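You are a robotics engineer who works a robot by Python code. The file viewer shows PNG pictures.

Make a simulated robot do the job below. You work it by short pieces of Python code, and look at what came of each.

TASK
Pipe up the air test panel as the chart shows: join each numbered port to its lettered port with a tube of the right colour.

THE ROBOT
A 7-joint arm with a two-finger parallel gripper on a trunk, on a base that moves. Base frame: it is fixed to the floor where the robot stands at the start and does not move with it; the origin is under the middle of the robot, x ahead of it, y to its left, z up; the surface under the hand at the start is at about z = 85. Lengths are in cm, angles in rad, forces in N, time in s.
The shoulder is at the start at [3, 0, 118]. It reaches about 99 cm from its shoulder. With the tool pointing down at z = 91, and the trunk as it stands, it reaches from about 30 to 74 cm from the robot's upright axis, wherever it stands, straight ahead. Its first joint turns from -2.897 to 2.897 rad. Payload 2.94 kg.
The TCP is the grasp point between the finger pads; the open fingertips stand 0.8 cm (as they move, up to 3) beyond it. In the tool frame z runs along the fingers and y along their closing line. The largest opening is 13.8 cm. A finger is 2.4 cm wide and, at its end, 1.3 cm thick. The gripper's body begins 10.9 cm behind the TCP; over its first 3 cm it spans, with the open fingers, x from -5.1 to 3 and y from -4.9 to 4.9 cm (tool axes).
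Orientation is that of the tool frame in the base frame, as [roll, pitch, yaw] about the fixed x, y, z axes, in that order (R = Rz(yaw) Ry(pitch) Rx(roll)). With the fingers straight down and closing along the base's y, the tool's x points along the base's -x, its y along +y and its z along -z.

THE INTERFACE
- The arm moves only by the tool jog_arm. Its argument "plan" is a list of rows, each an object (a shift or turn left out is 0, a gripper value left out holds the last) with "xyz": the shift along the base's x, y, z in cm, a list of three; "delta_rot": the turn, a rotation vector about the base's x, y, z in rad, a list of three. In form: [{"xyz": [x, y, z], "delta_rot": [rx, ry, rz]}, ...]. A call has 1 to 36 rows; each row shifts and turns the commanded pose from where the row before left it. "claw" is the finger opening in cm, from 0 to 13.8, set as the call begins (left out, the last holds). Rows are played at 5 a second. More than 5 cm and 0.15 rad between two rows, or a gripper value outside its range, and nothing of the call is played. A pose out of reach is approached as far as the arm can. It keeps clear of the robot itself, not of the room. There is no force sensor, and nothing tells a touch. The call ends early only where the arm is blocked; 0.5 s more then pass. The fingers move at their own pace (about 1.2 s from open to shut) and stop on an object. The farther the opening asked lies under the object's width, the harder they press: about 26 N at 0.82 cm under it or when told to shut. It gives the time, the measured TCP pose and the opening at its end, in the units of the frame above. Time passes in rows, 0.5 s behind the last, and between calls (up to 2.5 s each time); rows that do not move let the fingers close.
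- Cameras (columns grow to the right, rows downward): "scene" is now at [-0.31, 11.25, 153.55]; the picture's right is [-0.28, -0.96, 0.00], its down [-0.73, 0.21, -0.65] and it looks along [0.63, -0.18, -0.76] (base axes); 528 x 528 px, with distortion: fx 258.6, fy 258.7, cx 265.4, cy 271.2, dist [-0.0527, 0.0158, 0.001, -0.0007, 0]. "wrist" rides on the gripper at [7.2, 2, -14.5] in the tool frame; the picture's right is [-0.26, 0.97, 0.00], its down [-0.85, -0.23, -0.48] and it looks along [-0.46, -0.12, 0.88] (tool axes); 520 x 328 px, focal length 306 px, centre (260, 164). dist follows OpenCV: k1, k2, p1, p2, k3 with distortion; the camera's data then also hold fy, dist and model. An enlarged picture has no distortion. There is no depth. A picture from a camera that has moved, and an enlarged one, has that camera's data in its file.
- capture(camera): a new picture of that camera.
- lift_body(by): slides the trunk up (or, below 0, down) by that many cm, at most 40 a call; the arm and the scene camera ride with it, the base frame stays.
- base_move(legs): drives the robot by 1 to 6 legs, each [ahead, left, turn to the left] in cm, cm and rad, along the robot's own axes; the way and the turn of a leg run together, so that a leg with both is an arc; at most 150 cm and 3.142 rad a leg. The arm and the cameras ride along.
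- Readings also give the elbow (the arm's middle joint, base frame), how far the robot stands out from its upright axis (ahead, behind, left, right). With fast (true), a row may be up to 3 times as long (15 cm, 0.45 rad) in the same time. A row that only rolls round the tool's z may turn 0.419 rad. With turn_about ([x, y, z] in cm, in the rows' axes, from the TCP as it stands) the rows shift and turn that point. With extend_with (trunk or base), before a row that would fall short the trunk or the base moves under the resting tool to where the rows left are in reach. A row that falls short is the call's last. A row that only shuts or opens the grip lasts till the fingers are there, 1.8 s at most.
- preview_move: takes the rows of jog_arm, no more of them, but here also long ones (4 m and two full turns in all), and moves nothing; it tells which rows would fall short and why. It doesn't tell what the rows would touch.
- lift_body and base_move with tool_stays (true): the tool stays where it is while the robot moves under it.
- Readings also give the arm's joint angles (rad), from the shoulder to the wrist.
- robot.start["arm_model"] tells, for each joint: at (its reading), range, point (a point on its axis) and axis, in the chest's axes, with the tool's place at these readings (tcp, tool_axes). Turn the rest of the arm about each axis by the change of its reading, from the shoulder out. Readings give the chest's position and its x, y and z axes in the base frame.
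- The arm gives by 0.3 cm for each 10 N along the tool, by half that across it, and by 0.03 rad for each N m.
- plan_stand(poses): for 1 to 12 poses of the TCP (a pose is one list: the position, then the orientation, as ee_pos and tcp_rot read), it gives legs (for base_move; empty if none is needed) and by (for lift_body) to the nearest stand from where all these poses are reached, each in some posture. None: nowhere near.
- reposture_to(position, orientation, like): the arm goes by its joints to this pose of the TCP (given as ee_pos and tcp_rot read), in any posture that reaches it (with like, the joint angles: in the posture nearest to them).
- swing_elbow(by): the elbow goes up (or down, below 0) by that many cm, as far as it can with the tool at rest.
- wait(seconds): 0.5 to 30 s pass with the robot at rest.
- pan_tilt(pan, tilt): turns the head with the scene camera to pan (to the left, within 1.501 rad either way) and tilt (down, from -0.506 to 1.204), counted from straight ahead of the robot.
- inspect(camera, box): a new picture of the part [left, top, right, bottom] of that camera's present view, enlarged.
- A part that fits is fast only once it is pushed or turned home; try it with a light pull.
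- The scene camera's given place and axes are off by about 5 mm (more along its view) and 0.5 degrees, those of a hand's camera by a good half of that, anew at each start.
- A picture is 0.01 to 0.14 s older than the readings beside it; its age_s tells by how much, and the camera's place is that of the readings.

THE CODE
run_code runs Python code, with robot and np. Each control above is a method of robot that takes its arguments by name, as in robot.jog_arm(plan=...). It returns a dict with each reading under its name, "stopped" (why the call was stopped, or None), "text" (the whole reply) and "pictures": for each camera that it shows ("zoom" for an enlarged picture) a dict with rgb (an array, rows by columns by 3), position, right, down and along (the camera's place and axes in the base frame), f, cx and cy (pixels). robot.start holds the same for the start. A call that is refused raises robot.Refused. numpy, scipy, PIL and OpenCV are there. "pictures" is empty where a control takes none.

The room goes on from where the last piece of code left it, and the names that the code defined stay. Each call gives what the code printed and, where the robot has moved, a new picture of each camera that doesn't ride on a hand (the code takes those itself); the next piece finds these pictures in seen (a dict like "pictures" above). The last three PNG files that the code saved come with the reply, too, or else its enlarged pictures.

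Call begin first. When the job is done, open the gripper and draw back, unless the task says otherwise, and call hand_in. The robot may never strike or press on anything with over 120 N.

Request:
begin()

```text
The code runs in /workdir/runs/start0.
time_s: 0.0
ee_pos: [41.56, -5.53, 132.35]
tcp_rot: [-3.141, 0.001, -3.141]
grip_width: 13.81
joint angles: [0.213, 0.024, 0.075, 1.482, -0.002, 1.635, -0.14]
elbow: [7.18, -0.82, 154.0]
trunk travel left (down, up): [-40.0, 5.4]
robot x, y, heading: [-0.07, 0.0, 0.001]
stands out: [46.7, 28.3, 28.3, 28.3]
chest position: [-0.0, 0.04, 118.03]
chest axes: [[1.0, 0.0, 0.0], [0.0, 1.0, 0.0], [0.0, 0.0, 1.0]]
head pan, tilt: [-0.283, 0.857]
at 0 s; pictures: scene
```

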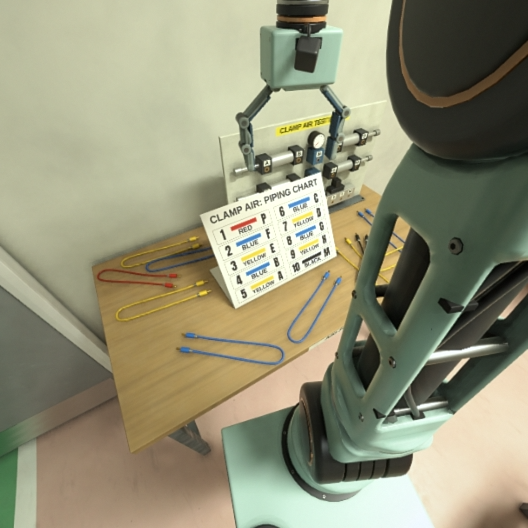

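```python
import json
print({k:v for k,v in robot.start.items() if k not in('pictures',)})
r=robot.inspect(camera='scene',box=[195,165,345,315])
r2=robot.capture(camera='wrist')
from PIL import Image
Image.fromarray(r['pictures']['zoom']['rgb']).save('a.png')
Image.fromarray(r2['pictures']['wrist']['rgb']).save('b.png')
print(r['text']); print(r2['text'])
print({k:v for k,v in r2['pictures']['wrist'].items() if k!='rgb'})
print({k:v for k,v in r['pictures']['zoom'].items() if k!='rgb'})
```

```text
{'stopped': None, 'text': 'time_s: 0.0\nee_pos: [41.56, -5.53, 132.35]\ntcp_rot: [-3.141, 0.001, -3.141]\ngrip_width: 13.81\njoint angles: [0.213, 0.024, 0.075, 1.482, -0.002, 1.635, -0.14]\nelbow: [7.18, -0.82, 154.0]\ntrunk travel left (down, up): [-40.0, 5.4]\nrobot x, y, heading: [-0.07, 0.0, 0.001]\nstands out: [46.7, 28.3, 28.3, 28.3]\nchest position: [-0.0, 0.04, 118.03]\nchest axes: [[1.0, 0.0, 0.0], [0.0, 1.0, 0.0], [0.0, 0.0, 1.0]]\nhead pan, tilt: [-0.283, 0.857]', 'time_s': 0.0, 'ee_pos': [41.56, -5.53, 132.35], 'tcp_rot': [-3.141, 0.001, -3.141], 'grip_width': 13.81, 'joint angles': [0.213, 0.024, 0.075, 1.482, -0.002, 1.635, -0.14], 'elbow': [7.18, -0.82, 154.0], 'trunk travel left (down, up)': [-40.0, 5.4], 'robot x, y, heading': [-0.07, 0.0, 0.001], 'stands out': [46.7, 28.3, 28.3, 28.3], 'chest position': [-0.0, 0.04, 118.03], 'chest axes': [[1.0, 0.0, 0.0], [0.0, 1.0, 0.0], [0.0, 0.0, 1.0]], 'head pan, tilt': [-0.283, 0.857], 'arm_model': {'at': [0.21363, 0.02374, 0.07453, 1.48231, -0.00175, 1.63537, -0.1391], 'range': [[-2.86234, 2.86234], [-1.46608, 2.05949], [-2.56563, 2.56563], [0.03491, 2.56563], [-2.86234, 2.86234], [-2.00713, 2.00713], [-3.00197, 3.00197]], 'point': [[3.0, 0.0, -14.0], [3.0, 0.0, 0.0], [3.25, -0.05, 10.8], [7.22, -0.66, 35.91], [18.07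, -2.18, 40.05], [41.59, -5.48, 41.58], [41.59, -5.48, 34.58]], 'axis': [[0.0, 0.0, -1.0], [0.212, 0.9773, 0.0], [0.0232, -0.005, 0.9997], [0.1386, 0.9903, 0.0018], [0.9883, -0.1384, 0.0646], [0.1387, 0.9903, 0.0], [0.0001, 0.0, -1.0]], 'slides': [False, False, False, False, False, False, False], 'tcp': [41.6, -5.48, 14.38], 'tool_axes': [[-1.0, 0.0, -0.0001], [0.0, 1.0, 0.0], [0.0001, 0.0, -1.0]]}}
3.47 times; it has an f, cx and cy of its own
taken
{'position': array([ 34.4 ,  -3.73, 146.78]), 'right': array([0.2624, 0.965 , 0.    ]), 'down': array([ 0.8486, -0.2307,  0.476 ]), 'along': array([ 0.4594, -0.1249, -0.8795]), 'f': 305.7, 'cx': 260.0, 'cy': 164.0, 'age_s': 0.102}
{'position': array([ -0.31,  11.25, 153.55]), 'right': array([-0.2798, -0.9601,  0.    ]), 'down': array([-0.7259,  0.2115, -0.6545]), 'along': array([ 0.6284, -0.1831, -0.756 ]), 'f': 898.1, 'cx': 247.2, 'cy': 374.6, 'age_s': 0.106}
at 0 s; pictures: a.png, b.png
```

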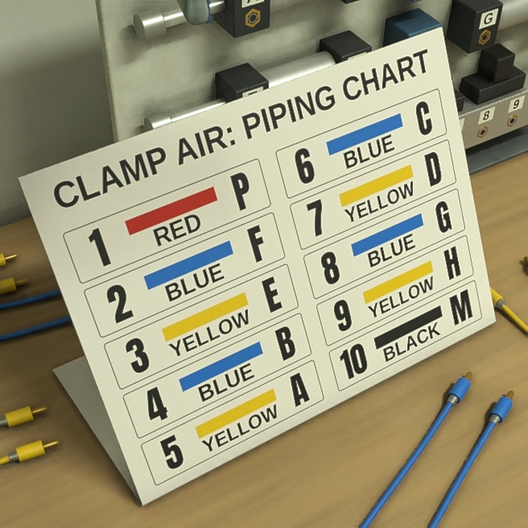

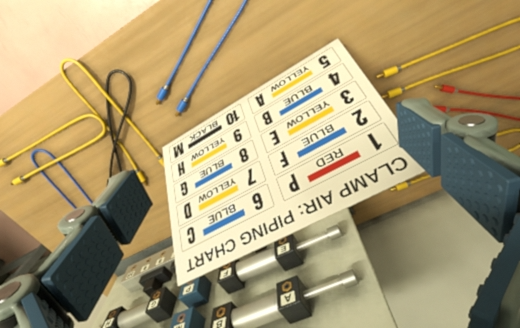

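```python
def save(pic,name):
    Image.fromarray(pic['rgb']).save(name)
def zoom(cam,box,name=None):
    r=robot.inspect(camera=cam,box=list(box)); p=r['pictures']['zoom']
    if name: save(p,name)
    return p
z1=zoom('scene',[215,80,395,260],'a.png')
z2=zoom('scene',[80,200,260,380],'b.png')
z3=zoom('scene',[290,180,420,310],'c.png')
print(robot.start['pictures']['scene'].keys())
print({k:v for k,v in robot.start['pictures']['scene'].items() if k!='rgb'})
```

```text
dict_keys(['position', 'right', 'down', 'along', 'f', 'cx', 'cy', 'fy', 'dist', 'model', 'age_s', 'rgb'])
{'position': array([ -0.31,  11.25, 153.55]), 'right': array([-0.2798, -0.9601,  0.    ]), 'down': array([-0.7259,  0.2115, -0.6545]), 'along': array([ 0.6284, -0.1831, -0.756 ]), 'f': 258.6, 'cx': 265.4, 'cy': 271.2, 'fy': 258.7, 'dist': array([-0.0527,  0.0158,  0.001 , -0.0007,  0.    ]), 'model': 'radial', 'age_s': 0.106}
at 0 s; pictures: a.png, b.png, c.png
```

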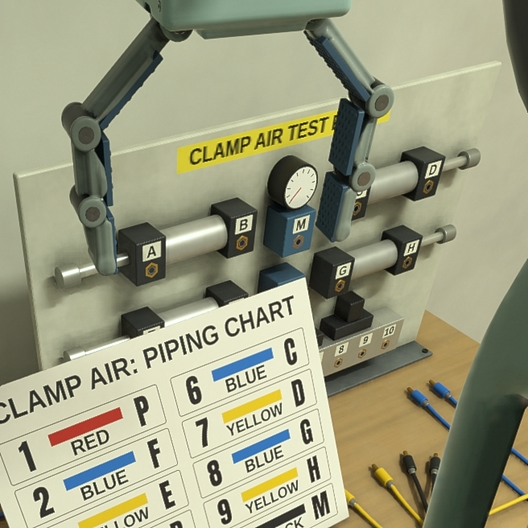

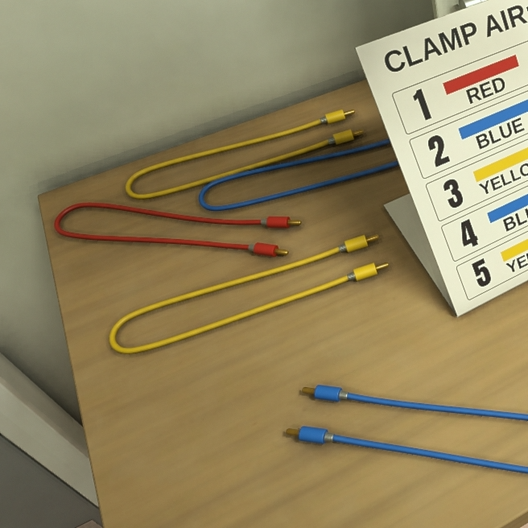

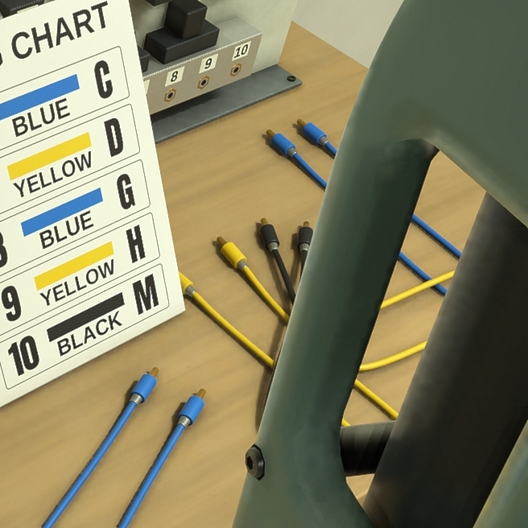

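```python
src = r'''
import numpy as np, cv2
from PIL import Image
from scipy.spatial.transform import Rotation as Rot
np.set_printoptions(precision=3,suppress=True,linewidth=150)
def ray(p,u,v):
    if 'dist' in p and p.get('dist') is not None:
        K=np.array([[p['f'],0,p['cx']],[0,p.get('fy',p['f']),p['cy']],[0,0,1.]])
        x,y=cv2.undistortPoints(np.array([[[u,v]]],float),K,np.array(p['dist'],float))[0,0]
    else:
        x=(u-p['cx'])/p['f']; y=(v-p['cy'])/p['f']
    d=np.array(p['right'])*x+np.array(p['down'])*y+np.array(p['along'])
    return np.array(p['position'],float), d/np.linalg.norm(d)
def onz(p,u,v,z):
    o,d=ray(p,u,v); return o+d*(z-o[2])/d[2]
def onplane(p,u,v,pt,n):
    o,d=ray(p,u,v); return o+d*np.dot(np.array(pt)-o,n)/np.dot(d,n)
def proj(p,X):
    X=np.atleast_2d(np.array(X,float))-np.array(p['position'])
    c=np.stack([X@p['right'],X@p['down'],X@p['along']],1)
    if 'dist' in p and p.get('dist') is not None:
        K=np.array([[p['f'],0,p['cx']],[0,p.get('fy',p['f']),p['cy']],[0,0,1.]])
        return cv2.projectPoints(c,np.zeros(3),np.zeros(3),K,np.array(p['dist'],float))[0][:,0]
    return np.stack([c[:,0]/c[:,2]*p['f']+p['cx'],c[:,1]/c[:,2]*p['f']+p['cy']],1)
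def tri(obs):
    A=np.zeros((3,3));b=np.zeros(3);L=[]
    for p,u,v in obs:
        o,d=ray(p,u,v);M=np.eye(3)-np.outer(d,d);A+=M;b+=M@o;L.append((o,M))
    X=np.linalg.solve(A,b)
    return X,[round(float(np.linalg.norm(M@(X-o))),3) for o,M in L]
def Rof(rpy): return Rot.from_euler('xyz',rpy).as_matrix()
def rpyof(R): return Rot.from_matrix(R).as_euler('xyz')
def unit(v):
    v=np.array(v,float); return v/np.linalg.norm(v)
'''
open('lib1.py','w').write(src); exec(src)
S0=robot.start['pictures']['scene']
W0=r2['pictures']['wrist']
for n,uv in dict(FL=(129,453),BL=(92,265),F2=(335,338),BR=(366,186),chartBL=(236,308),chartBR=(336,256),chartback=(210,270)).items():
    print(n,onz(S0,*uv,85))
ch=r['pictures']['zoom']
print('chart TL',tri([(ch,19,178),(W0,430,176)]))
print('chart TR',tri([(ch,442,28),(W0,177,286)]))
print('chart BL',tri([(ch,141,504),(W0,337,39)]))
print('chart BR',tri([(ch,496,321),(W0,163,147)]))
print('A',tri([(z1,152,270),(W0,287,287)]))
print('B',tri([(z1,243,244),(W0,221,312)]))
```

```text
FL [13.901 38.658 85.   ]
BL [77.345 54.663 85.   ]
F2 [ 26.625 -17.503  85.   ]
BR [ 96.758 -69.513  85.   ]
chartBL [44.643  7.722 85.   ]
chartBR [ 56.508 -32.611  85.   ]
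chartback [62.681 13.252 85.   ]
chart TL (array([ 60.762,  12.669, 110.519]), [0.6, 0.6])
chart TR (array([ 73.373, -29.637, 109.791]), [0.198, 0.198])
chart BL (array([44.537,  8.271, 85.246]), [0.188, 0.188])
chart BR (array([ 56.905, -32.806,  84.564]), [0.344, 0.344])
A (array([ 73.483, -10.401, 113.816]), [0.44, 0.44])
B (array([ 77.996, -22.937, 112.803]), [0.429, 0.429])
at 0 s; pictures: none, as the robot has not moved
```

```python
for i,(p,t) in enumerate([(0.7,0.9),(-1.1,0.9),(-0.5,0.4)]):
    robot.pan_tilt(pan=p,tilt=t)
    s=robot.capture(camera='scene')['pictures']['scene']; save(s,'abc'[i]+'.png')
robot.pan_tilt(pan=-0.283,tilt=0.75)
```

```text
at 6 s; pictures: scene, a.png, b.png, c.png
```

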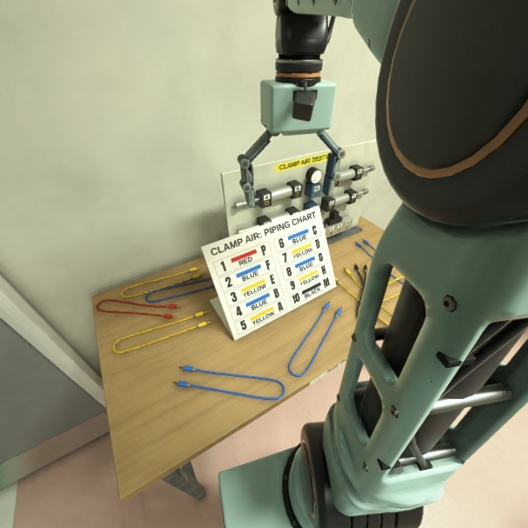

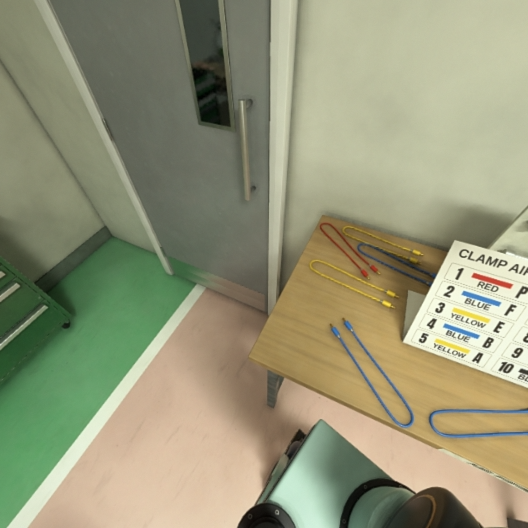

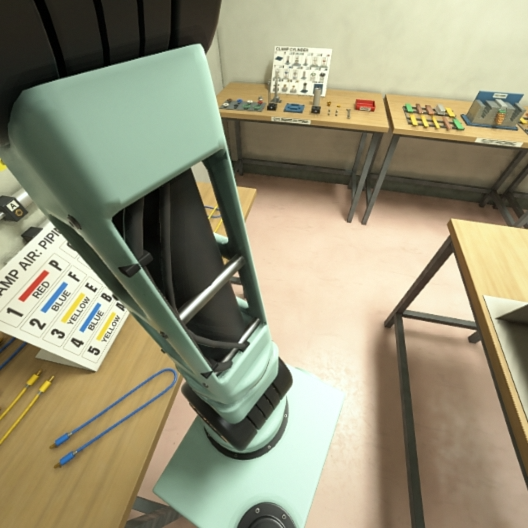

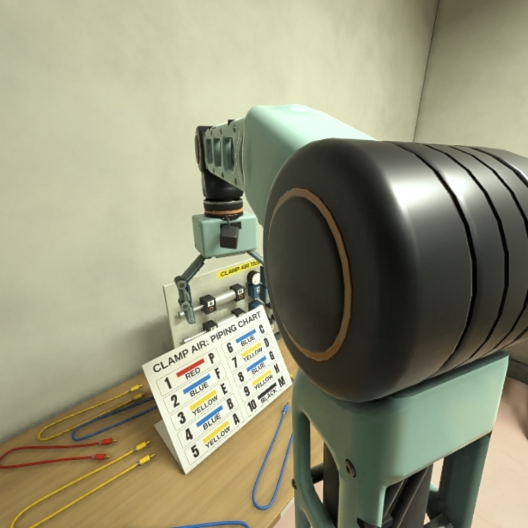

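```python
src2 = r'''
STATE={}
def upd(r):
    STATE['pos']=np.array(r['ee_pos'],float); STATE['R']=Rof(r['tcp_rot']); STATE['grip']=r['grip_width']; STATE['q']=r['joint angles']; STATE['r']=r
    return r
def Rtool(yaw,tilt,roll=0.):
    # degrees; yaw heading of forward, tilt forward from straight down, roll about tool z
    R0=np.diag([-1.,1,-1])
    return Rot.from_euler('z',yaw,degrees=True).as_matrix()@Rot.from_euler('y',-tilt,degrees=True).as_matrix()@R0@Rot.from_euler('z',roll,degrees=True).as_matrix()
def rows_to(p0,R0,p1,R1,step=4.5,astep=0.13):
    dp=np.array(p1,float)-p0; rv=Rot.from_matrix(R1@R0.T).as_rotvec()
    n=int(max(1,np.ceil(np.linalg.norm(dp)/step),np.ceil(np.linalg.norm(rv)/astep)))
    return [{'xyz':(dp/n).tolist(),'delta_rot':(rv/n).tolist()} for _ in range(n)]
def short(r):
    print('t',r['time_s'],'pos',r['ee_pos'],'rot',r['tcp_rot'],'grip',r['grip_width'],'q',r['joint angles'],'elbow',r['elbow'],'stop',r['stopped'])
def wpic():
    return robot.capture(camera='wrist')['pictures']['wrist']
'''
open('lib2.py','w').write(src2); exec(src2)
r=upd(robot.wait(seconds=0.5)); print(r['text'])
rows=rows_to(STATE['pos'],STATE['R'],[48,-42,132],Rtool(16,0))
print(robot.preview_move(plan=rows)['text'])
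r=upd(robot.jog_arm(plan=rows)); print(r['text'])
W1=wpic(); save(W1,'a.png')
```

```text
time_s: 7.0
ee_pos: [41.56, -5.53, 132.35]
tcp_rot: [-3.141, 0.001, -3.141]
grip_width: 13.81
joint angles: [0.213, 0.024, 0.075, 1.482, -0.002, 1.635, -0.14]
elbow: [7.18, -0.82, 154.0]
trunk travel left (down, up): [-40.0, 5.4]
robot x, y, heading: [-0.07, 0.0, 0.001]
stands out: [46.7, 28.3, 28.3, 28.3]
chest position: [-0.0, 0.04, 118.03]
chest axes: [[1.0, 0.0, 0.0], [0.0, 1.0, 0.0], [0.0, 0.0, 1.0]]
head pan, tilt: [-0.284, 0.75]
would fall short: row 9 (row 9: joint 6 at its end (1 is at the shoulder); short by 4.1 cm and 0.035 rad; the last pose is in reach with the trunk moved by 5.0 cm; with extend_with the robot looks for a place from which the rows are in reach)
time_s: 9.4
ee_pos: [46.98, -38.05, 131.88]
tcp_rot: [-3.139, 0.005, -2.889]
grip_width: 13.81
joint angles: [0.695, 0.785, -0.096, 0.347, 0.077, 2.005, -0.983]
elbow: [24.16, -18.19, 140.88]
out of reach, approached as far as the arm can: row 9 (row 9: joint 6 at its end (1 is at the shoulder); short by 3.9 cm and 0.035 rad)
joints allow a turn about the tool's z of: [4.014, -2.094]
trunk travel left (down, up): [-40.0, 5.4]
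robot x, y, heading: [-0.08, 0.01, 0.001]
stands out: [52.3, 28.3, 28.3, 47.2]
chest position: [-0.02, 0.06, 118.03]
chest axes: [[1.0, 0.0, 0.0002], [0.0, 1.0, -0.0002], [-0.0002, 0.0002, 1.0]]
head pan, tilt: [-0.284, 0.75]
at 9 s; pictures: scene, a.png
```

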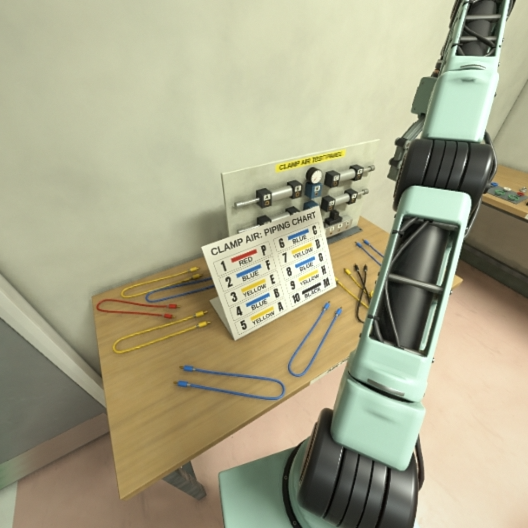

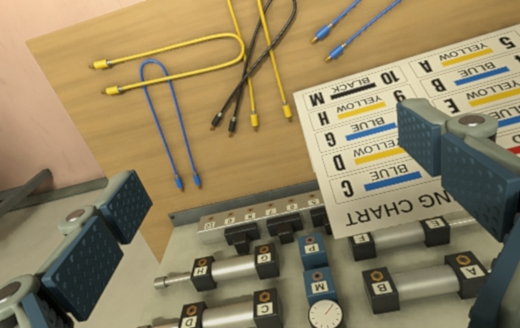

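```python
import time
def saver(pic,name):
    Image.fromarray(pic['rgb'][::-1,::-1].copy()).save(name)
t0=time.time()
Z1=zoom('wrist',[140,160,400,328]); print(Z1['rgb'].shape,time.time()-t0)
Z2=zoom('wrist',[80,0,380,200]); print(Z2['rgb'].shape)
Z3=zoom('scene',[215,130,385,300]); 
saver(Z1,'a.png'); saver(Z2,'b.png'); save(Z3,'c.png')
print({k:v for k,v in Z1.items() if k!='rgb'})
```

```text
(328, 520, 3) 0.4666147232055664
(328, 520, 3)
{'position': array([ 39.55, -38.1 , 146.26]), 'right': array([ 0.012,  1.   , -0.001]), 'down': array([ 0.877, -0.01 ,  0.48 ]), 'along': array([ 0.48 , -0.007, -0.877]), 'f': 596.9, 'cx': 240.5, 'cy': 7.8, 'age_s': 0.086}
at 9 s; pictures: a.png, b.png, c.png
```

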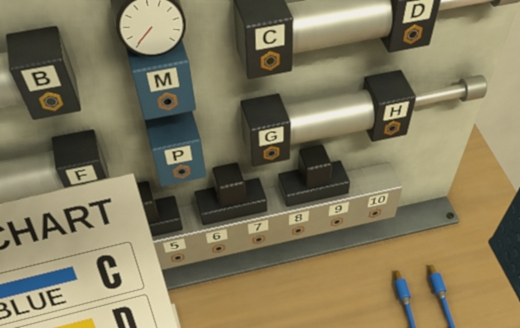

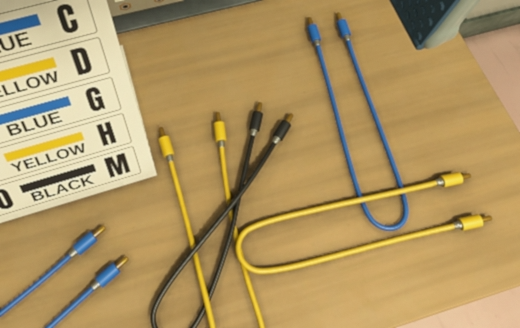

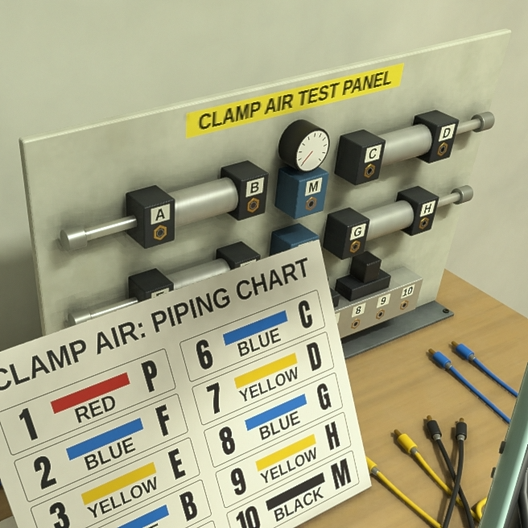

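```python
src3=r'''
def flip(p):
    q=dict(p); H,W=p['rgb'].shape[:2]
    q['rgb']=p['rgb'][::-1,::-1].copy(); q['right']=-np.array(p['right']); q['down']=-np.array(p['down']); q['cx']=W-p['cx']; q['cy']=H-p['cy']
    return q
def save(pic,name): Image.fromarray(pic['rgb']).save(name)
def zoom(cam,box,name=None):
    r=robot.inspect(camera=cam,box=[float(b) for b in box]); p=r['pictures']['zoom']
    if name: save(p,name)
    return p
'''
open('lib3.py','w').write(src3); exec(src3)
F1=flip(Z1);F2=flip(Z2)
pts=dict(B=((52,102),(252,205)),M=((168,101),(312,203)),C=((270,61),(371,171)),D=((413,34),(444,148)),G=((272,153),(355,247)),H=((392,129),(424,225)),
 p8=((299,230),(356,324)),p9=((337,221),(380,315)),p10=((375,212),(404,305)),chTR=((134,174),(317,240)),screw=((450,215),(446,311)))
P0={}
for k,(a,b) in pts.items():
    X,e=tri([(F1,*a),(Z3,*b)]);P0[k]=X;print(k,X,e)
for n,uv in dict(bl1=(313,32),bl2=(345,28),y1=(166,146),y2=(219,130),k1=(255,122),k2=(281,128),y3=(453,179),y4=(471,221),b3=(86,240),b4=(108,272),chartBR=(157,176),chback=(122,42)).items():
    print(n,onz(F2,*uv,85.7))
```

```text
B [ 75.218 -21.726 114.651] [0.407, 0.407]
M [ 77.089 -29.992 112.934] [0.487, 0.487]
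C [ 78.953 -38.076 115.015] [0.54, 0.54]
D [ 81.787 -49.444 115.263] [0.502, 0.502]
G [ 79.483 -38.173 104.707] [0.531, 0.531]
H [ 82.441 -49.712 104.622] [0.608, 0.608]
p8 [ 80.374 -41.157  91.766] [0.577, 0.577]
p9 [ 81.659 -45.56   91.634] [0.618, 0.618]
p10 [ 82.822 -49.995  91.753] [0.614, 0.614]
chTR [ 70.581 -27.764 111.885] [0.43, 0.43]
screw [ 86.574 -60.619  86.342] [0.659, 0.659]
bl1 [ 76.894 -53.155  85.7  ]
bl2 [ 77.511 -57.792  85.7  ]
y1 [ 60.292 -32.809  85.7  ]
y2 [ 62.34  -39.516  85.7  ]
k1 [ 63.376 -44.176  85.7  ]
k2 [ 62.517 -47.461  85.7  ]
y3 [ 55.688 -67.892  85.7  ]
y4 [ 50.72  -68.788  85.7  ]
b3 [ 49.149 -23.959  85.7  ]
b4 [ 45.712 -26.778  85.7  ]
chartBR [ 56.49  -31.827  85.7  ]
chback [ 75.558 -26.178  85.7  ]
at 9 s; pictures: none, as the robot has not moved
```

```python
src4=r'''
AM=robot.start['arm_model']
_at=np.array(AM['at']);_pt=np.array(AM['point']);_ax=np.array([unit(a) for a in AM['axis']]);QR=np.array(AM['range'])
def fk(q,full=False):
    R=np.eye(3);t=np.zeros(3);P=[]
    for i in range(7):
        P.append(R@_pt[i]+t)
        Ri=Rot.from_rotvec(_ax[i]*(q[i]-_at[i])).as_matrix(); ti=_pt[i]-Ri@_pt[i]
        t=R@ti+t; R=R@Ri
    p=R@np.array(AM['tcp'])+t; Rt=R@np.array(AM['tool_axes']).T
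    return (p,Rt,np.array(P)) if full else (p,Rt)
def chest(r=None):
    r=r or STATE['r']
    return np.array(r['chest position']),np.array(r['chest axes']).T
'''
open('lib4.py','w').write(src4); exec(src4)
p,Rt=fk(STATE['q']);c,Rc=chest();print(c+Rc@p,STATE['pos'],rpyof(Rc@Rt),rpyof(STATE['R']))
n=np.array([np.cos(np.radians(14)),np.sin(np.radians(14)),0])
for d in (72,74,76):
    print(d,onplane(Z3,20,140,n*d,n),onplane(Z3,510,30,n*d,n),onplane(Z3,437,270,n*d,n))
```

```text
[ 46.982 -38.076 131.895] [ 46.98 -38.05 131.88] [-3.138  0.005 -2.889] [-3.139  0.005 -2.889]
72 [ 73.482   2.897 124.966] [ 89.336 -60.69  125.325] [ 89.058 -59.576  91.834]
74 [ 75.603   2.658 124.114] [ 91.915 -62.768 124.483] [ 91.629 -61.621  90.024]
76 [ 77.723   2.42  123.262] [ 94.494 -64.845 123.641] [ 94.2   -63.667  88.213]
at 9 s; pictures: none, as the robot has not moved
```

```python
src5=r'''
PYAW=14.
def T2B(u,v,z):
    a=np.radians(PYAW); return np.array([u*np.cos(a)-v*np.sin(a),u*np.sin(a)+v*np.cos(a),z])
def B2T(X):
    a=np.radians(PYAW); X=np.array(X,float); return np.stack([X[...,0]*np.cos(a)+X[...,1]*np.sin(a),-X[...,0]*np.sin(a)+X[...,1]*np.cos(a),X[...,2]],-1)
def path_rows(ways,step=4.5,astep=0.13):
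    p,R=STATE['pos'],STATE['R'];rows=[]
    for w in ways:
        p1=np.array(w[0],float) if w[0] is not None else p; R1=w[1] if w[1] is not None else R
        rows+=rows_to(p,R,p1,R1,step,astep); p,R=p1,R1
    return rows
def prev(ways,**k):
    rows=path_rows(ways,**k)
    if len(rows)>36: rows=path_rows(ways,step=30,astep=0.6)
    t=robot.preview_move(plan=rows)['text']; return t
def go(ways,step=4.5,astep=0.13,claw=None,quiet=False,**k):
    rows=path_rows(ways,step,astep)
    while rows:
        kw=dict(k)
        if claw is not None: kw['claw']=claw
        r=upd(robot.jog_arm(plan=rows[:36],**kw)); rows=rows[36:]
        if r['stopped'] or 'out of reach' in r['text']:
            print('!!',r['text']); return r
    if not quiet: short(r)
    return r
'''
open('lib5.py','w').write(src5); exec(src5)
ways=[([45,-10,133],Rtool(14,15,30)),(T2B(58,2,131),Rtool(14,15,90))]
print(prev(ways))
```

```text
every row is in reach
at 9 s; pictures: scene
```

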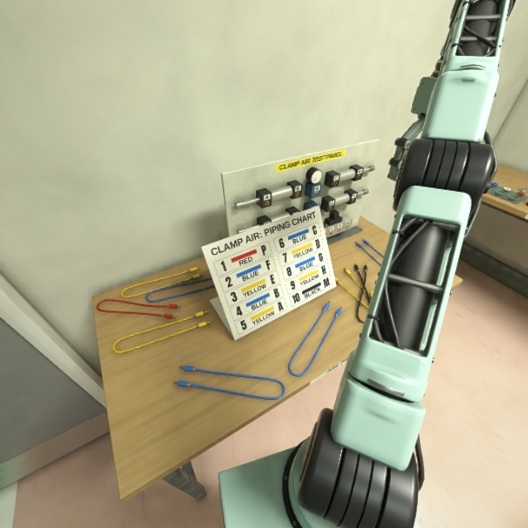

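```python
go(ways); W2=wpic(); save(W2,'a.png'); print({k:v for k,v in W2.items() if k!='rgb'})
```

```text
t 13.1 pos [55.93, 15.88, 131.23] rot [2.883, 0.0, 1.813] grip 13.81 q [-0.089, 0.302, 0.297, 1.199, -0.12, 1.398, 1.695] elbow [16.82, 2.11, 151.12] stop None
{'position': array([ 52.41,  22.43, 145.75]), 'right': array([ 0.969, -0.03 ,  0.246]), 'down': array([-0.13 , -0.907,  0.401]), 'along': array([ 0.211, -0.421, -0.882]), 'f': 305.7, 'cx': 260.0, 'cy': 164.0, 'age_s': 0.108}
at 13 s; pictures: scene, a.png
```

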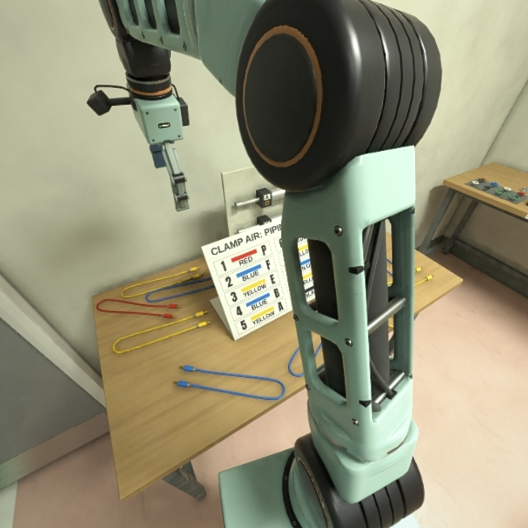

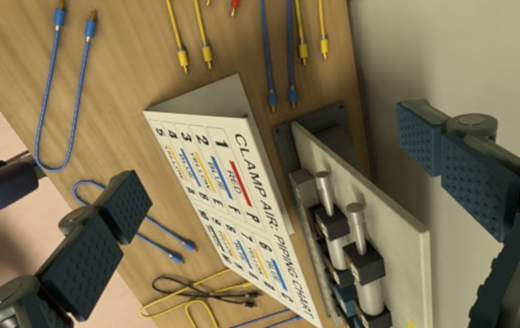

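```python
Z4=zoom('wrist',[130,50,400,220],'a.png'); Z5=zoom('wrist',[200,170,450,328],'b.png')
Z6=zoom('scene',[185,230,285,345],'c.png')
for n,uv in dict(BL=(144,111),footL=(238,74),footR=(294,232),plateFL=(272,127),plateBL=(343,100),tableback=(370,150),tableback2=(349,0)).items():
    print(n,B2T(onz(W2,*uv,85.2)))
print('TL',[B2T(x) if i==0 else x for i,x in enumerate(tri([(W2,246,117),(ch,19,178)]))])
print('TR',[B2T(x) if i==0 else x for i,x in enumerate(tri([(W2,322,327),(Z3,317,240),(F1,134,174)]))])
print('panel TL',[B2T(x) if i==0 else x for i,x in enumerate(tri([(W2,424,227),(Z3,20,140)]))])
```

```text
BL [45.216 -3.206 85.2  ]
footL [64.464 -2.253 85.2  ]
footR [ 66.539 -44.481  85.2  ]
plateFL [ 68.202 -15.041  85.2  ]
plateBL [ 85.128 -14.706  85.2  ]
tableback [ 90.155 -29.347  85.2  ]
tableback2 [89.331  4.298 85.2  ]
TL [array([ 60.395,  -2.42 , 111.079]), [0.004, 0.004]]
TR [array([ 62.074, -44.103, 111.674]), [0.139, 0.502, 0.399]]
panel TL [array([ 73.11 , -15.423, 124.558]), [0.077, 0.077]]
at 13 s; pictures: a.png, b.png, c.png
```

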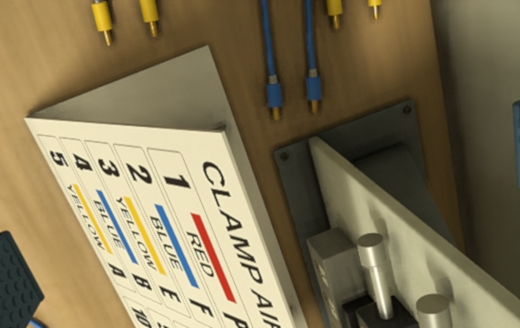

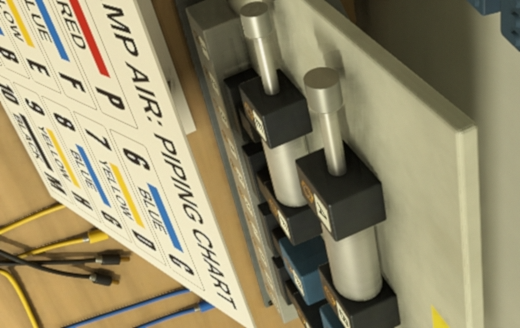

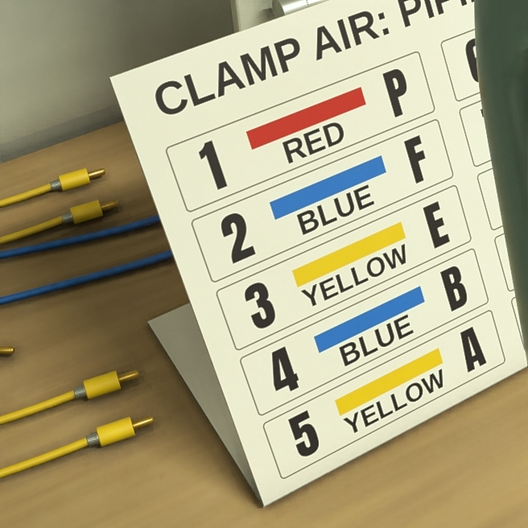

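```python
src6=r'''
def hires(k=2,cam='wrist'):
    W,H=(520,328) if cam=='wrist' else (528,528)
    img=np.zeros((H*k,W*k,3),np.uint8)
    for i in range(k):
        for j in range(k):
            p=zoom(cam,[j*W/k,i*H/k,(j+1)*W/k,(i+1)*H/k])
            img[i*H:(i+1)*H,j*W:(j+1)*W]=p['rgb']
            if i==0 and j==0: q=dict(p)
    q['rgb']=img; q['tp']=STATE['pos'].copy(); q['tR']=STATE['R'].copy(); q['q']=list(STATE['q'])
    return q
CAM_T=np.array([7.2,2,-14.5]); CAM_A=unit([-0.46,-0.12,0.88])
def look_pose(target,dist,yaw,tilt,roll):
    R=Rtool(yaw,tilt,roll)
    cam=np.array(target)-R@CAM_A*dist
    return cam-R@CAM_T,R
'''
open('lib6.py','w').write(src6); exec(src6)
tg=T2B(53,-23,98)
views=[(40,14,40,90),(38,-10,35,60),(36,14,20,0),(36,-25,25,0),(36,35,20,-10),(40,20,40,-60),(42,14,45,-90),(45,14,0,0),(34,10,35,10)]
for v in views:
    p,R=look_pose(tg,*v); print(v,B2T(p),'wrist',p-27.2*R[:,2], np.linalg.norm(p-27.2*R[:,2]-[3,0,118]))
ways=[(T2B(45,0,130),Rtool(14,30,90))]+[look_pose(tg,*v) for v in views]
print(prev(ways))
```

```text
(40, 14, 40, 90) [ 41.843 -11.804 115.651] wrist [ 26.491  -5.56  136.487] 30.406100197947495
(38, -10, 35, 60) [ 45.033  -8.31  111.833] wrist [ 30.341   5.54  134.114] 32.21657523476915
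(36, 14, 20, 0) [ 38.334 -20.681 110.938] wrist [ 33.172 -13.043 136.497] 37.71758182565303
(36, -25, 25, 0) [ 42.229 -11.293 109.61 ] wrist [ 33.288   4.116 134.262] 34.6233516350661
(36, 35, 20, -10) [ 38.843 -27.728 110.849] wrist [ 36.777 -22.844 136.408] 44.73895258371744
(40, 20, 40, -60) [ 34.527 -33.284 108.695] wrist [ 25.124 -29.922 129.532] 38.9590484097621
(42, 14, 45, -90) [ 34.975 -35.116 111.728] wrist [ 23.769 -30.265 130.961] 38.92688601093982
(45, 14, 0, 0) [ 39.504 -19.601 123.092] wrist [ 43.073  -9.462 150.292] 52.3270687454314
(34, 10, 35, 10) [ 37.931 -18.425 106.068] wrist [ 25.897 -11.411 128.349] 27.596914651090195
every row is in reach
at 13 s; pictures: scene
```

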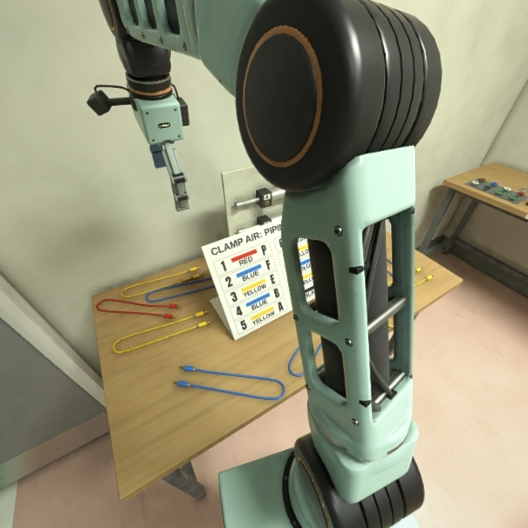

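```python
CAL=[]
go([ways[0]],quiet=True)
for w in ways[1:]:
    r=go([w]); upd(robot.wait(seconds=0.7)); CAL.append(hires(2))
def sheet(imgs,cols,w=520,name='a.png'):
    ims=[cv2.resize(i,(w,int(round(i.shape[0]*w/i.shape[1]))),interpolation=cv2.INTER_AREA) for i in imgs]
    h=max(i.shape[0] for i in ims); rows=(len(ims)+cols-1)//cols
    S=np.zeros((rows*h,cols*w,3),np.uint8)
    for k,i in enumerate(ims): S[(k//cols)*h:(k//cols)*h+i.shape[0],(k%cols)*w:(k%cols+1)*w]=i
    Image.fromarray(S).save(name)
sheet([c['rgb'] for c in CAL],3,400)
print({k:v for k,v in CAL[-1].items() if k!='rgb'})
```

```text
t 16.9 pos [43.91, -1.12, 115.54] rot [2.451, -0.004, 1.82] grip 13.81 q [-0.709, -0.394, -0.757, 2.436, -0.136, 0.337, 1.335] elbow [-4.23, -9.36, 152.02] stop None
t 19.1 pos [45.57, 2.63, 111.92] rot [2.601, 0.292, 1.837] grip 13.81 q [-0.522, -0.134, -0.298, 2.398, -0.738, 0.393, 2.056] elbow [2.04, -1.43, 153.85] stop None
t 22.6 pos [42.25, -10.59, 110.76] rot [3.141, 0.346, -2.896] grip 13.81 q [-1.265, -0.527, -1.372, 2.22, -0.564, 0.766, -0.049] elbow [0.97, -17.46, 149.51] stop None
t 24.9 pos [43.92, -1.01, 109.65] rot [-3.141, 0.447, 2.702] grip 13.81 q [-1.019, -0.08, -0.853, 2.325, -0.592, 0.569, 1.051] elbow [5.11, -1.84, 154.16] stop None
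t 28.0 pos [44.24, -17.32, 111.02] rot [-3.079, 0.339, -2.343] grip 13.81 q [-1.408, -0.778, -1.543, 1.983, -0.639, 0.995, -0.707] elbow [2.38, -25.33, 143.46] stop None
t 30.4 pos [41.46, -23.88, 108.79] rot [-2.516, 0.322, -1.637] grip 13.81 q [-1.066, -1.168, -1.433, 2.18, -0.946, 0.78, -1.395] elbow [-9.85, -30.51, 132.61] stop None
t 32.3 pos [42.46, -25.67, 111.59] rot [-2.356, 0.004, -1.326] grip 13.81 q [-1.026, -1.203, -1.379, 2.178, -0.991, 0.738, -1.808] elbow [-11.32, -30.04, 131.44] stop None
t 36.1 pos [43.07, -9.47, 122.78] rot [-3.139, -0.001, -2.901] grip 13.81 q [-1.749, -0.246, -1.782, 1.696, -0.246, 1.398, -0.236] elbow [8.3, -8.64, 152.58] stop None
t 38.5 pos [41.18, -8.87, 106.33] rot [3.019, 0.609, 3.1] grip 13.81 q [-1.766, 0.098, -2.264, 2.543, 1.285, 0.454, -1.616] elbow [5.42, 1.75, 153.95] stop None
{'position': array([ 27.02,  -8.12, 114.3 ]), 'right': array([0.186, 0.951, 0.248]), 'down': array([ 0.432, -0.306,  0.848]), 'along': array([ 0.882, -0.05 , -0.468]), 'f': 611.5, 'cx': 520.0, 'cy': 328.0, 'age_s': 0.111, 'tp': array([ 41.23,  -8.86, 106.36]), 'tR': array([[-0.821, -0.03 ,  0.571],
       [ 0.034,  0.994,  0.101],
       [-0.57 ,  0.102, -0.815]]), 'q': [-1.765, 0.098, -2.262, 2.541, 1.278, 0.456, -1.606]}
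at 39 s; pictures: scene, a.png
```

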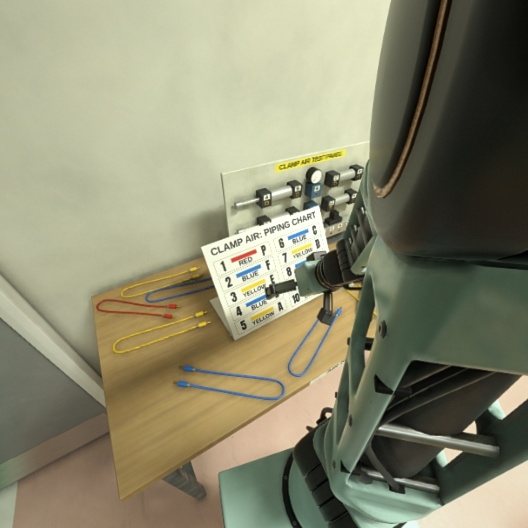

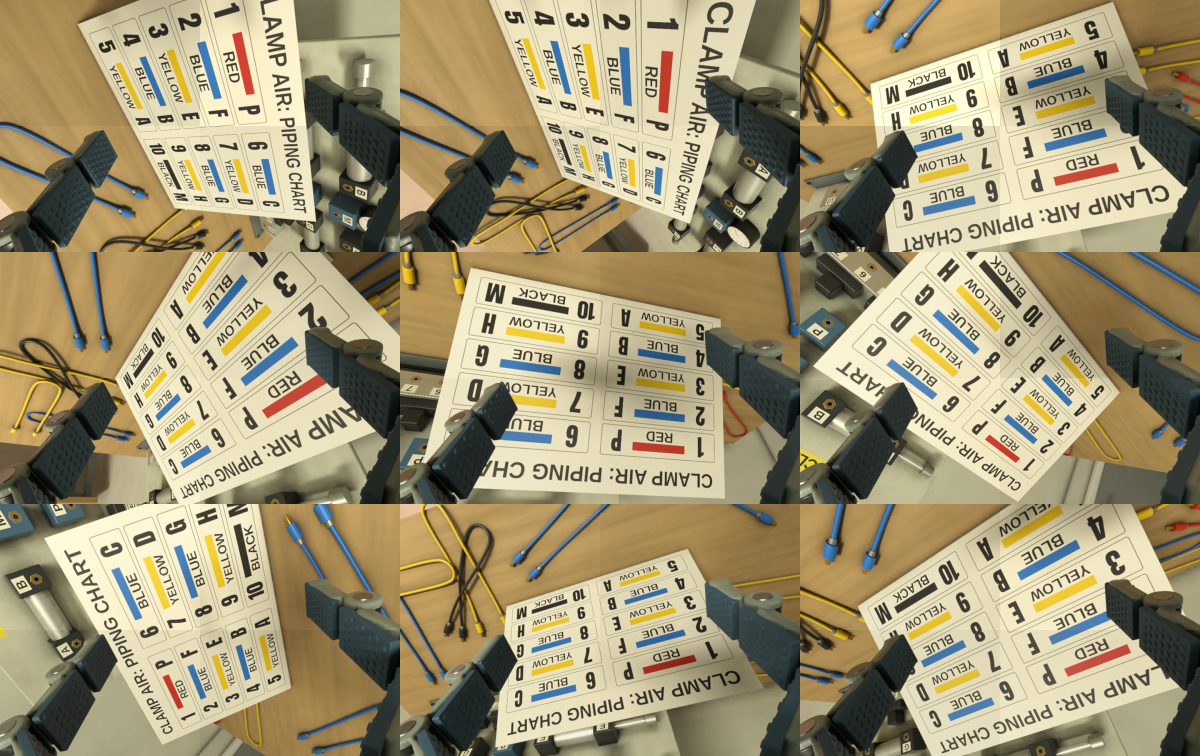

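```python
from scipy.optimize import least_squares
BLc=T2B(45.2,-3.2,85.2);TLc=T2B(60.4,-2.42,111.1);TRc=T2B(62.1,-44.1,111.4)
ex=unit(TRc-TLc);ey=unit((BLc-TLc)-ex*np.dot(BLc-TLc,ex));nz=np.cross(ex,ey)
sc=20.
gx,gy=np.meshgrid((np.arange(int(46*sc))+.5)/sc-2,(np.arange(int(34*sc))+.5)/sc-2)
G=TLc+gx[...,None]*ex+gy[...,None]*ey
def rect(p,G):
    uv=proj(p,G.reshape(-1,3)).reshape(G.shape[0],G.shape[1],2).astype(np.float32)-0.5
    return cv2.remap(p['rgb'],uv[...,0],uv[...,1],cv2.INTER_LINEAR)
RR=[rect(c,G) for c in CAL]
GR=[cv2.GaussianBlur(cv2.cvtColor(x,cv2.COLOR_RGB2GRAY),(0,0),1.2) for x in RR]
ref=4
cs=cv2.goodFeaturesToTrack(GR[ref],150,0.1,22)[:,0].round().astype(int)
obs=[];pts3=[]
for (x,y) in cs:
    if not(70<x<850 and 60<y<620): continue
    h=16;s=22
    T=GR[ref][y-h:y+h+1,x-h:x+h+1]
    if np.percentile(T,75)<130: continue
    ob=[]
    for i in range(len(CAL)):
        Sx=GR[i][y-h-s:y+h+s+1,x-h-s:x+h+s+1]
        m=cv2.matchTemplate(Sx,T,cv2.TM_CCOEFF_NORMED);_,mx,_,(a,b)=cv2.minMaxLoc(m)
        if mx<0.93 or not(0<a<2*s and 0<b<2*s): continue
        dx=(m[b,a-1]-m[b,a+1])/(2*(m[b,a-1]-2*m[b,a]+m[b,a+1]));dy=(m[b-1,a]-m[b+1,a])/(2*(m[b-1,a]-2*m[b,a]+m[b+1,a]))
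        X=TLc+((x+a-s+dx+.5)/sc-2)*ex+((y+b-s+dy+.5)/sc-2)*ey
        ob.append((i,proj(CAL[i],X)[0]))
    if len(ob)>=5:
        for i,uv in ob: obs.append((i,len(pts3),*uv))
        pts3.append(G[y,x])
obs=np.array(obs);pts3=np.array(pts3);print(len(pts3),len(obs),np.bincount(obs[:,0].astype(int)))
Ts=[c['tR'].T@(c['position']-c['tp']) for c in CAL];Rs=[c['tR'].T@np.stack([c['right'],c['down'],c['along']],1) for c in CAL]
print(np.array(Ts)); t0=np.mean(Ts,0);R0c=Rot.from_matrix(Rs).mean().as_matrix();print(R0c)
vi=obs[:,0].astype(int);pi=obs[:,1].astype(int)
tP=np.array([c['tp'] for c in CAL]);tR=np.array([c['tR'] for c in CAL])
def res(x,perview=False):
    t=t0+x[:3];Rc=R0c@Rot.from_rotvec(x[3:6]).as_matrix();f=611.5*(1+x[6])
    X=x[7:7+3*len(pts3)].reshape(-1,3)
    Xt=np.einsum('nji,nj->ni',tR[vi],X[pi]-tP[vi]);Xc=(Xt-t)@Rc
    return np.concatenate([(Xc[:,:2]/Xc[:,2:]*f+[520,328]-obs[:,2:]).ravel(),[x[6]*FW]])
for FW in (1,1e5):
    x0=np.concatenate([np.zeros(7),pts3.ravel()])
    sol=least_squares(res,x0,loss='soft_l1',f_scale=0.7)
    e=res(sol.x)[:-1].reshape(-1,2);print(sol.x[:3],np.degrees(sol.x[3:6]),sol.x[6],'rms',np.sqrt((e**2).mean()),np.median(abs(e)))
    for i in range(9): print(i,e[vi==i].mean(0),e[vi==i].std(0))
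```

```text
121 816 [  3   4 116 111 121 113 118 121 109]
[[  7.18    2.033 -14.569]
 [  7.181   1.871 -14.556]
 [  7.292   1.771 -14.61 ]
 [  7.316   1.935 -14.371]
 [  7.407   1.896 -14.46 ]
 [  7.426   1.93  -14.35 ]
 [  7.301   2.014 -14.502]
 [  7.209   1.924 -14.474]
 [  7.158   1.966 -14.506]]
[[-0.262 -0.849 -0.459]
 [ 0.965 -0.231 -0.125]
 [ 0.001 -0.476  0.879]]
[0.071 0.006 0.05 ] [ 0.327 -0.369  0.867] -0.005367934594135634 rms 1.396628547208545 0.5256954030220413
0 [ 5.783 13.81 ] [1.383 2.723]
1 [ 2.593 13.367] [1.947 4.312]
2 [0.122 0.641] [0.194 0.345]
3 [-0.265 -1.408] [0.26  0.449]
4 [-0.653 -2.223] [0.122 0.297]
5 [-0.272 -0.347] [0.317 0.187]
6 [0.233 0.937] [0.183 0.285]
7 [-0.064  0.035] [0.29  0.299]
8 [1.658 1.133] [0.433 0.451]
[0.081 0.01  0.083] [ 0.291 -0.363  0.846] -2.5848787201905474e-08 rms 1.3952480427152285 0.5316080488683212
0 [ 5.764 13.803] [1.376 2.764]
1 [ 2.62  13.321] [1.957 4.372]
2 [0.115 0.658] [0.188 0.35 ]
3 [-0.26  -1.463] [0.264 0.445]
4 [-0.655 -2.201] [0.115 0.297]
5 [-0.27  -0.346] [0.309 0.196]
6 [0.239 0.936] [0.187 0.286]
7 [-0.059  0.027] [0.283 0.305]
8 [1.662 1.097] [0.429 0.415]
at 39 s; pictures: none, as the robot has not moved
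```

```python
def match_all(CAL,RR_from,ref=4,s=40):
    GR=[cv2.GaussianBlur(cv2.cvtColor(x,cv2.COLOR_RGB2GRAY),(0,0),1.2) for x in RR_from]
    GR=[cv2.copyMakeBorder(g,60,60,60,60,cv2.BORDER_CONSTANT) for g in GR]
    obs=[];pts3=[]
    for (x,y) in cs:
        if not(70<x<850 and 60<y<620): continue
        h=18
        T=GR[ref][60+y-h:60+y+h+1,60+x-h:60+x+h+1]
        if np.percentile(T,75)<130: continue
        ob=[]
        for i in range(len(CAL)):
            Sx=GR[i][60+y-h-s:60+y+h+s+1,60+x-h-s:60+x+h+s+1]
            m=cv2.matchTemplate(Sx,T,cv2.TM_CCOEFF_NORMED);_,mx,_,(a,b)=cv2.minMaxLoc(m)
            if mx<0.93 or not(0<a<2*s and 0<b<2*s): continue
            dx=(m[b,a-1]-m[b,a+1])/(2*(m[b,a-1]-2*m[b,a]+m[b,a+1]));dy=(m[b-1,a]-m[b+1,a])/(2*(m[b-1,a]-2*m[b,a]+m[b+1,a]))
            X=TLc+((x+a-s+dx+.5)/sc-2)*ex+((y+b-s+dy+.5)/sc-2)*ey
            ob.append((i,proj(CAL[i],X)[0]))
        if len(ob)>=5:
            for i,uv in ob: obs.append((i,len(pts3),*uv))
            pts3.append(G[y,x])
    return np.array(obs),np.array(pts3)
obs,pts3=match_all(CAL,RR,s=38);vi=obs[:,0].astype(int);pi=obs[:,1].astype(int);print(np.bincount(vi))
def orth(M):
    U,_,V=np.linalg.svd(M);return U@V
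srcs={}
srcs['ee']=(np.array([c['tp'] for c in CAL]),np.array([c['tR'] for c in CAL]))
Rcam=np.array([orth(np.stack([c['right'],c['down'],c['along']],1))@R0c.T for c in CAL])
srcs['cam']=(np.array([c['position'] for c in CAL])-Rcam@t0,Rcam)
F=[fk(c['q']) for c in CAL]
srcs['fk']=(np.array([f[0]+[0,0.04,118.03] for f in F]),np.array([f[1] for f in F]))
print(srcs['ee'][0]-srcs['fk'][0]);print(srcs['cam'][0]-srcs['fk'][0])
print(np.array([Rot.from_matrix(a@b.T).as_rotvec() for a,b in zip(srcs['ee'][1],srcs['fk'][1])])*1000)
print(np.array([Rot.from_matrix(a@b.T).as_rotvec() for a,b in zip(srcs['cam'][1],srcs['fk'][1])])*1000)
FW=1e5
for k,(tP,tR) in srcs.items():
    x0=np.concatenate([np.zeros(7),pts3.ravel()])
    sol=least_squares(res,x0,loss='soft_l1',f_scale=0.7)
    e=res(sol.x)[:-1].reshape(-1,2);print(k,sol.x[:3],np.degrees(sol.x[3:6]),sol.x[6],'rms',np.sqrt((e**2).mean()),np.median(abs(e)))
    for i in range(9): print(i,np.median(e[vi==i],0),e[vi==i].std(0))
```

```text
[122 121 119 114 124 116 121 123 110]
[[ 0.043 -0.084 -0.173]
 [ 0.048 -0.158 -0.067]
 [ 0.034 -0.028 -0.155]
 [ 0.023 -0.167 -0.035]
 [ 0.073  0.044 -0.014]
 [-0.045 -0.041 -0.04 ]
 [ 0.058 -0.152 -0.068]
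 [ 0.019 -0.064  0.012]
 [ 0.036 -0.181 -0.128]]
[[ 0.052 -0.196 -0.064]
 [-0.022 -0.249 -0.028]
 [ 0.012 -0.14  -0.046]
 [ 0.036 -0.136 -0.183]
 [ 0.007 -0.071 -0.094]
 [ 0.044 -0.149 -0.165]
 [-0.023 -0.169 -0.111]
 [ 0.077 -0.06  -0.006]
 [ 0.118 -0.121 -0.053]]
[[ 0.218 -1.661  1.567]
 [-1.85   0.035  1.121]
 [-3.144  0.988  0.236]
 [-2.147  1.206 -0.532]
 [ 0.047  0.106  0.23 ]
 [-1.169  2.954  0.956]
 [-0.9    1.097 -1.728]
 [-0.248  2.366  1.27 ]
 [-0.164 -0.667  0.42 ]]
[[-0.604  1.058 -0.261]
 [-0.943  0.969  0.996]
 [-0.722  1.032  2.391]
 [ 0.258  1.907 -0.051]
 [-1.097  0.493  0.634]
 [ 0.359  1.342  0.289]
 [-0.221  0.893  0.335]
 [-0.744  2.784  0.952]
 [ 0.508 -0.083  1.894]]
ee [0.091 0.012 0.251] [ 0.152 -0.347  0.369] 1.8637444809244087e-08 rms 1.0857022531491214 0.5225021649510495
0 [0.556 0.404] [0.374 0.31 ]
1 [-0.859 -0.125] [0.259 0.124]
2 [0.206 0.606] [0.211 0.418]
3 [ 0.079 -1.547] [0.312 0.327]
4 [-0.684 -2.133] [0.121 0.204]
5 [-0.309 -0.375] [0.268 0.18 ]
6 [0.149 0.809] [0.227 0.247]
7 [-0.06  -0.181] [0.2   0.204]
8 [1.982 1.127] [1.91  1.172]
cam [-0.002 -0.181  0.677] [ 0.161 -0.172  0.086] -6.020960129240947e-08 rms 0.9050777715851213 0.3663807056948656
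0 [ 0.051 -0.581] [0.153 0.213]
1 [ 0.067 -0.657] [0.249 0.153]
2 [ 0.293 -0.233] [0.3   0.229]
3 [-0.391  1.726] [0.109 0.383]
4 [0.065 0.177] [0.125 0.089]
5 [1.935 0.51 ] [0.164 0.159]
6 [ 0.079 -0.488] [0.079 0.155]
7 [-0.53   0.254] [0.12  0.156]
8 [-0.625  0.06 ] [1.911 1.355]
fk [-0.377 -0.192  1.124] [ 0.266 -0.191  0.073] -9.504809901320632e-09 rms 0.765331681275711 0.3870152760998167
0 [-0.034 -0.463] [0.237 0.137]
1 [-0.36   0.427] [0.153 0.169]
2 [ 0.203 -0.062] [0.136 0.154]
3 [-0.929 -0.381] [0.111 0.218]
4 [0.133 0.305] [0.111 0.114]
5 [ 1.108 -0.333] [0.297 0.232]
6 [-0.569 -0.723] [0.181 0.239]
7 [0.063 0.71 ] [0.086 0.099]
8 [0.343 0.713] [1.906 1.289]
at 39 s; pictures: none, as the robot has not moved
```

```python
def avgpose(lst):
    return np.mean([a for a,b in lst],0),Rot.from_matrix([b for a,b in lst]).mean().as_matrix()
bias_fk=((srcs['ee'][0]+srcs['cam'][0])/2-srcs['fk'][0]).mean(0)
AP=[avgpose([(srcs['ee'][0][i],srcs['ee'][1][i]),(srcs['cam'][0][i],srcs['cam'][1][i]),(srcs['fk'][0][i]+bias_fk,srcs['fk'][1][i])]) for i in range(9)]
tP=np.array([a for a,b in AP]);tR=np.array([b for a,b in AP])
N=len(pts3)
def res2(x):
    t=t0+x[:3];Rc=R0c@Rot.from_rotvec(x[3:6]).as_matrix();f=611.5
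    d=x[6:60].reshape(9,6);X=x[60:].reshape(-1,3)
    P=tP+d[:,:3];R=Rot.from_rotvec(d[:,3:]).as_matrix()@tR
    Xt=np.einsum('nji,nj->ni',R[vi],X[pi]-P[vi]);Xc=(Xt-t)@Rc
    e=(Xc[:,:2]/Xc[:,2:]*f+[520,328]-obs[:,2:]).ravel()/0.15
    e=np.sign(e)*np.sqrt(2*np.log1p(e*e/2))
    return np.concatenate([e,(d[:,:3]/0.035).ravel(),(d[:,3:]/0.0008).ravel(),x[:3]/0.2,x[3:6]/0.004])
x0=np.concatenate([np.zeros(60),sol.x[7:]])
s2=least_squares(res2,x0,x_scale='jac')
print(s2.x[:3],np.degrees(s2.x[3:6]));print(s2.x[6:60].reshape(9,6)*[1,1,1,1000,1000,1000]);print(np.median(abs(res2(s2.x)[:2*len(obs)]))*.15)
C=np.linalg.inv(s2.jac.T@s2.jac);print(np.sqrt(np.diag(C))[:6])
HE_t=t0+s2.x[:3];HE_R=R0c@Rot.from_rotvec(s2.x[3:6]).as_matrix();print(HE_t,HE_R,t0)
XC=s2.x[60:].reshape(-1,3);cen=XC.mean(0);U,Sv,V=np.linalg.svd(XC-cen);print(B2T(cen),B2T(V[2]),Sv/np.sqrt(N))
go([(T2B(40,-5,112),Rtool(14,10,0))],claw=1.6)
upd(robot.wait(seconds=1))
Wf=hires(2);save(Wf,'a.png');print(STATE['grip'])
```

```text
[ 0.075 -0.121  0.533] [ 0.112 -0.167  0.103]
[[ 0.003  0.006 -0.008  0.192  0.083 -0.16 ]
 [ 0.     0.004 -0.018  0.566  0.345 -1.539]
 [ 0.025 -0.001 -0.009  0.378 -0.069  0.321]
 [-0.015 -0.021  0.005  0.832 -0.235 -0.537]
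 [ 0.013 -0.017 -0.033 -0.396  0.267  0.708]
 [-0.018  0.024 -0.038 -0.266  0.397  0.766]
 [ 0.011 -0.001 -0.005 -0.365 -0.042  0.139]
 [-0.042 -0.009  0.059 -0.564 -0.823 -0.194]
 [ 0.022  0.015  0.046 -0.819  0.286  0.469]]
0.026586071152051954
[0.057 0.026 0.104 0.    0.001 0.001]
[  7.349   1.805 -13.956] [[-0.265 -0.849 -0.457]
 [ 0.964 -0.233 -0.128]
 [ 0.002 -0.475  0.88 ]] [  7.274   1.927 -14.489]
[ 52.672 -23.966  97.299] [ 0.865  0.038 -0.5  ] [10.766  8.542  0.004]
t 40.5 pos [39.84, 4.56, 112.08] rot [-3.131, 0.169, -2.892] grip 1.58 q [-1.635, 0.572, -1.866, 2.187, 0.712, 1.079, -0.817] elbow [5.17, 18.85, 148.71] stop None
1.58
at 41 s; pictures: scene, a.png
```

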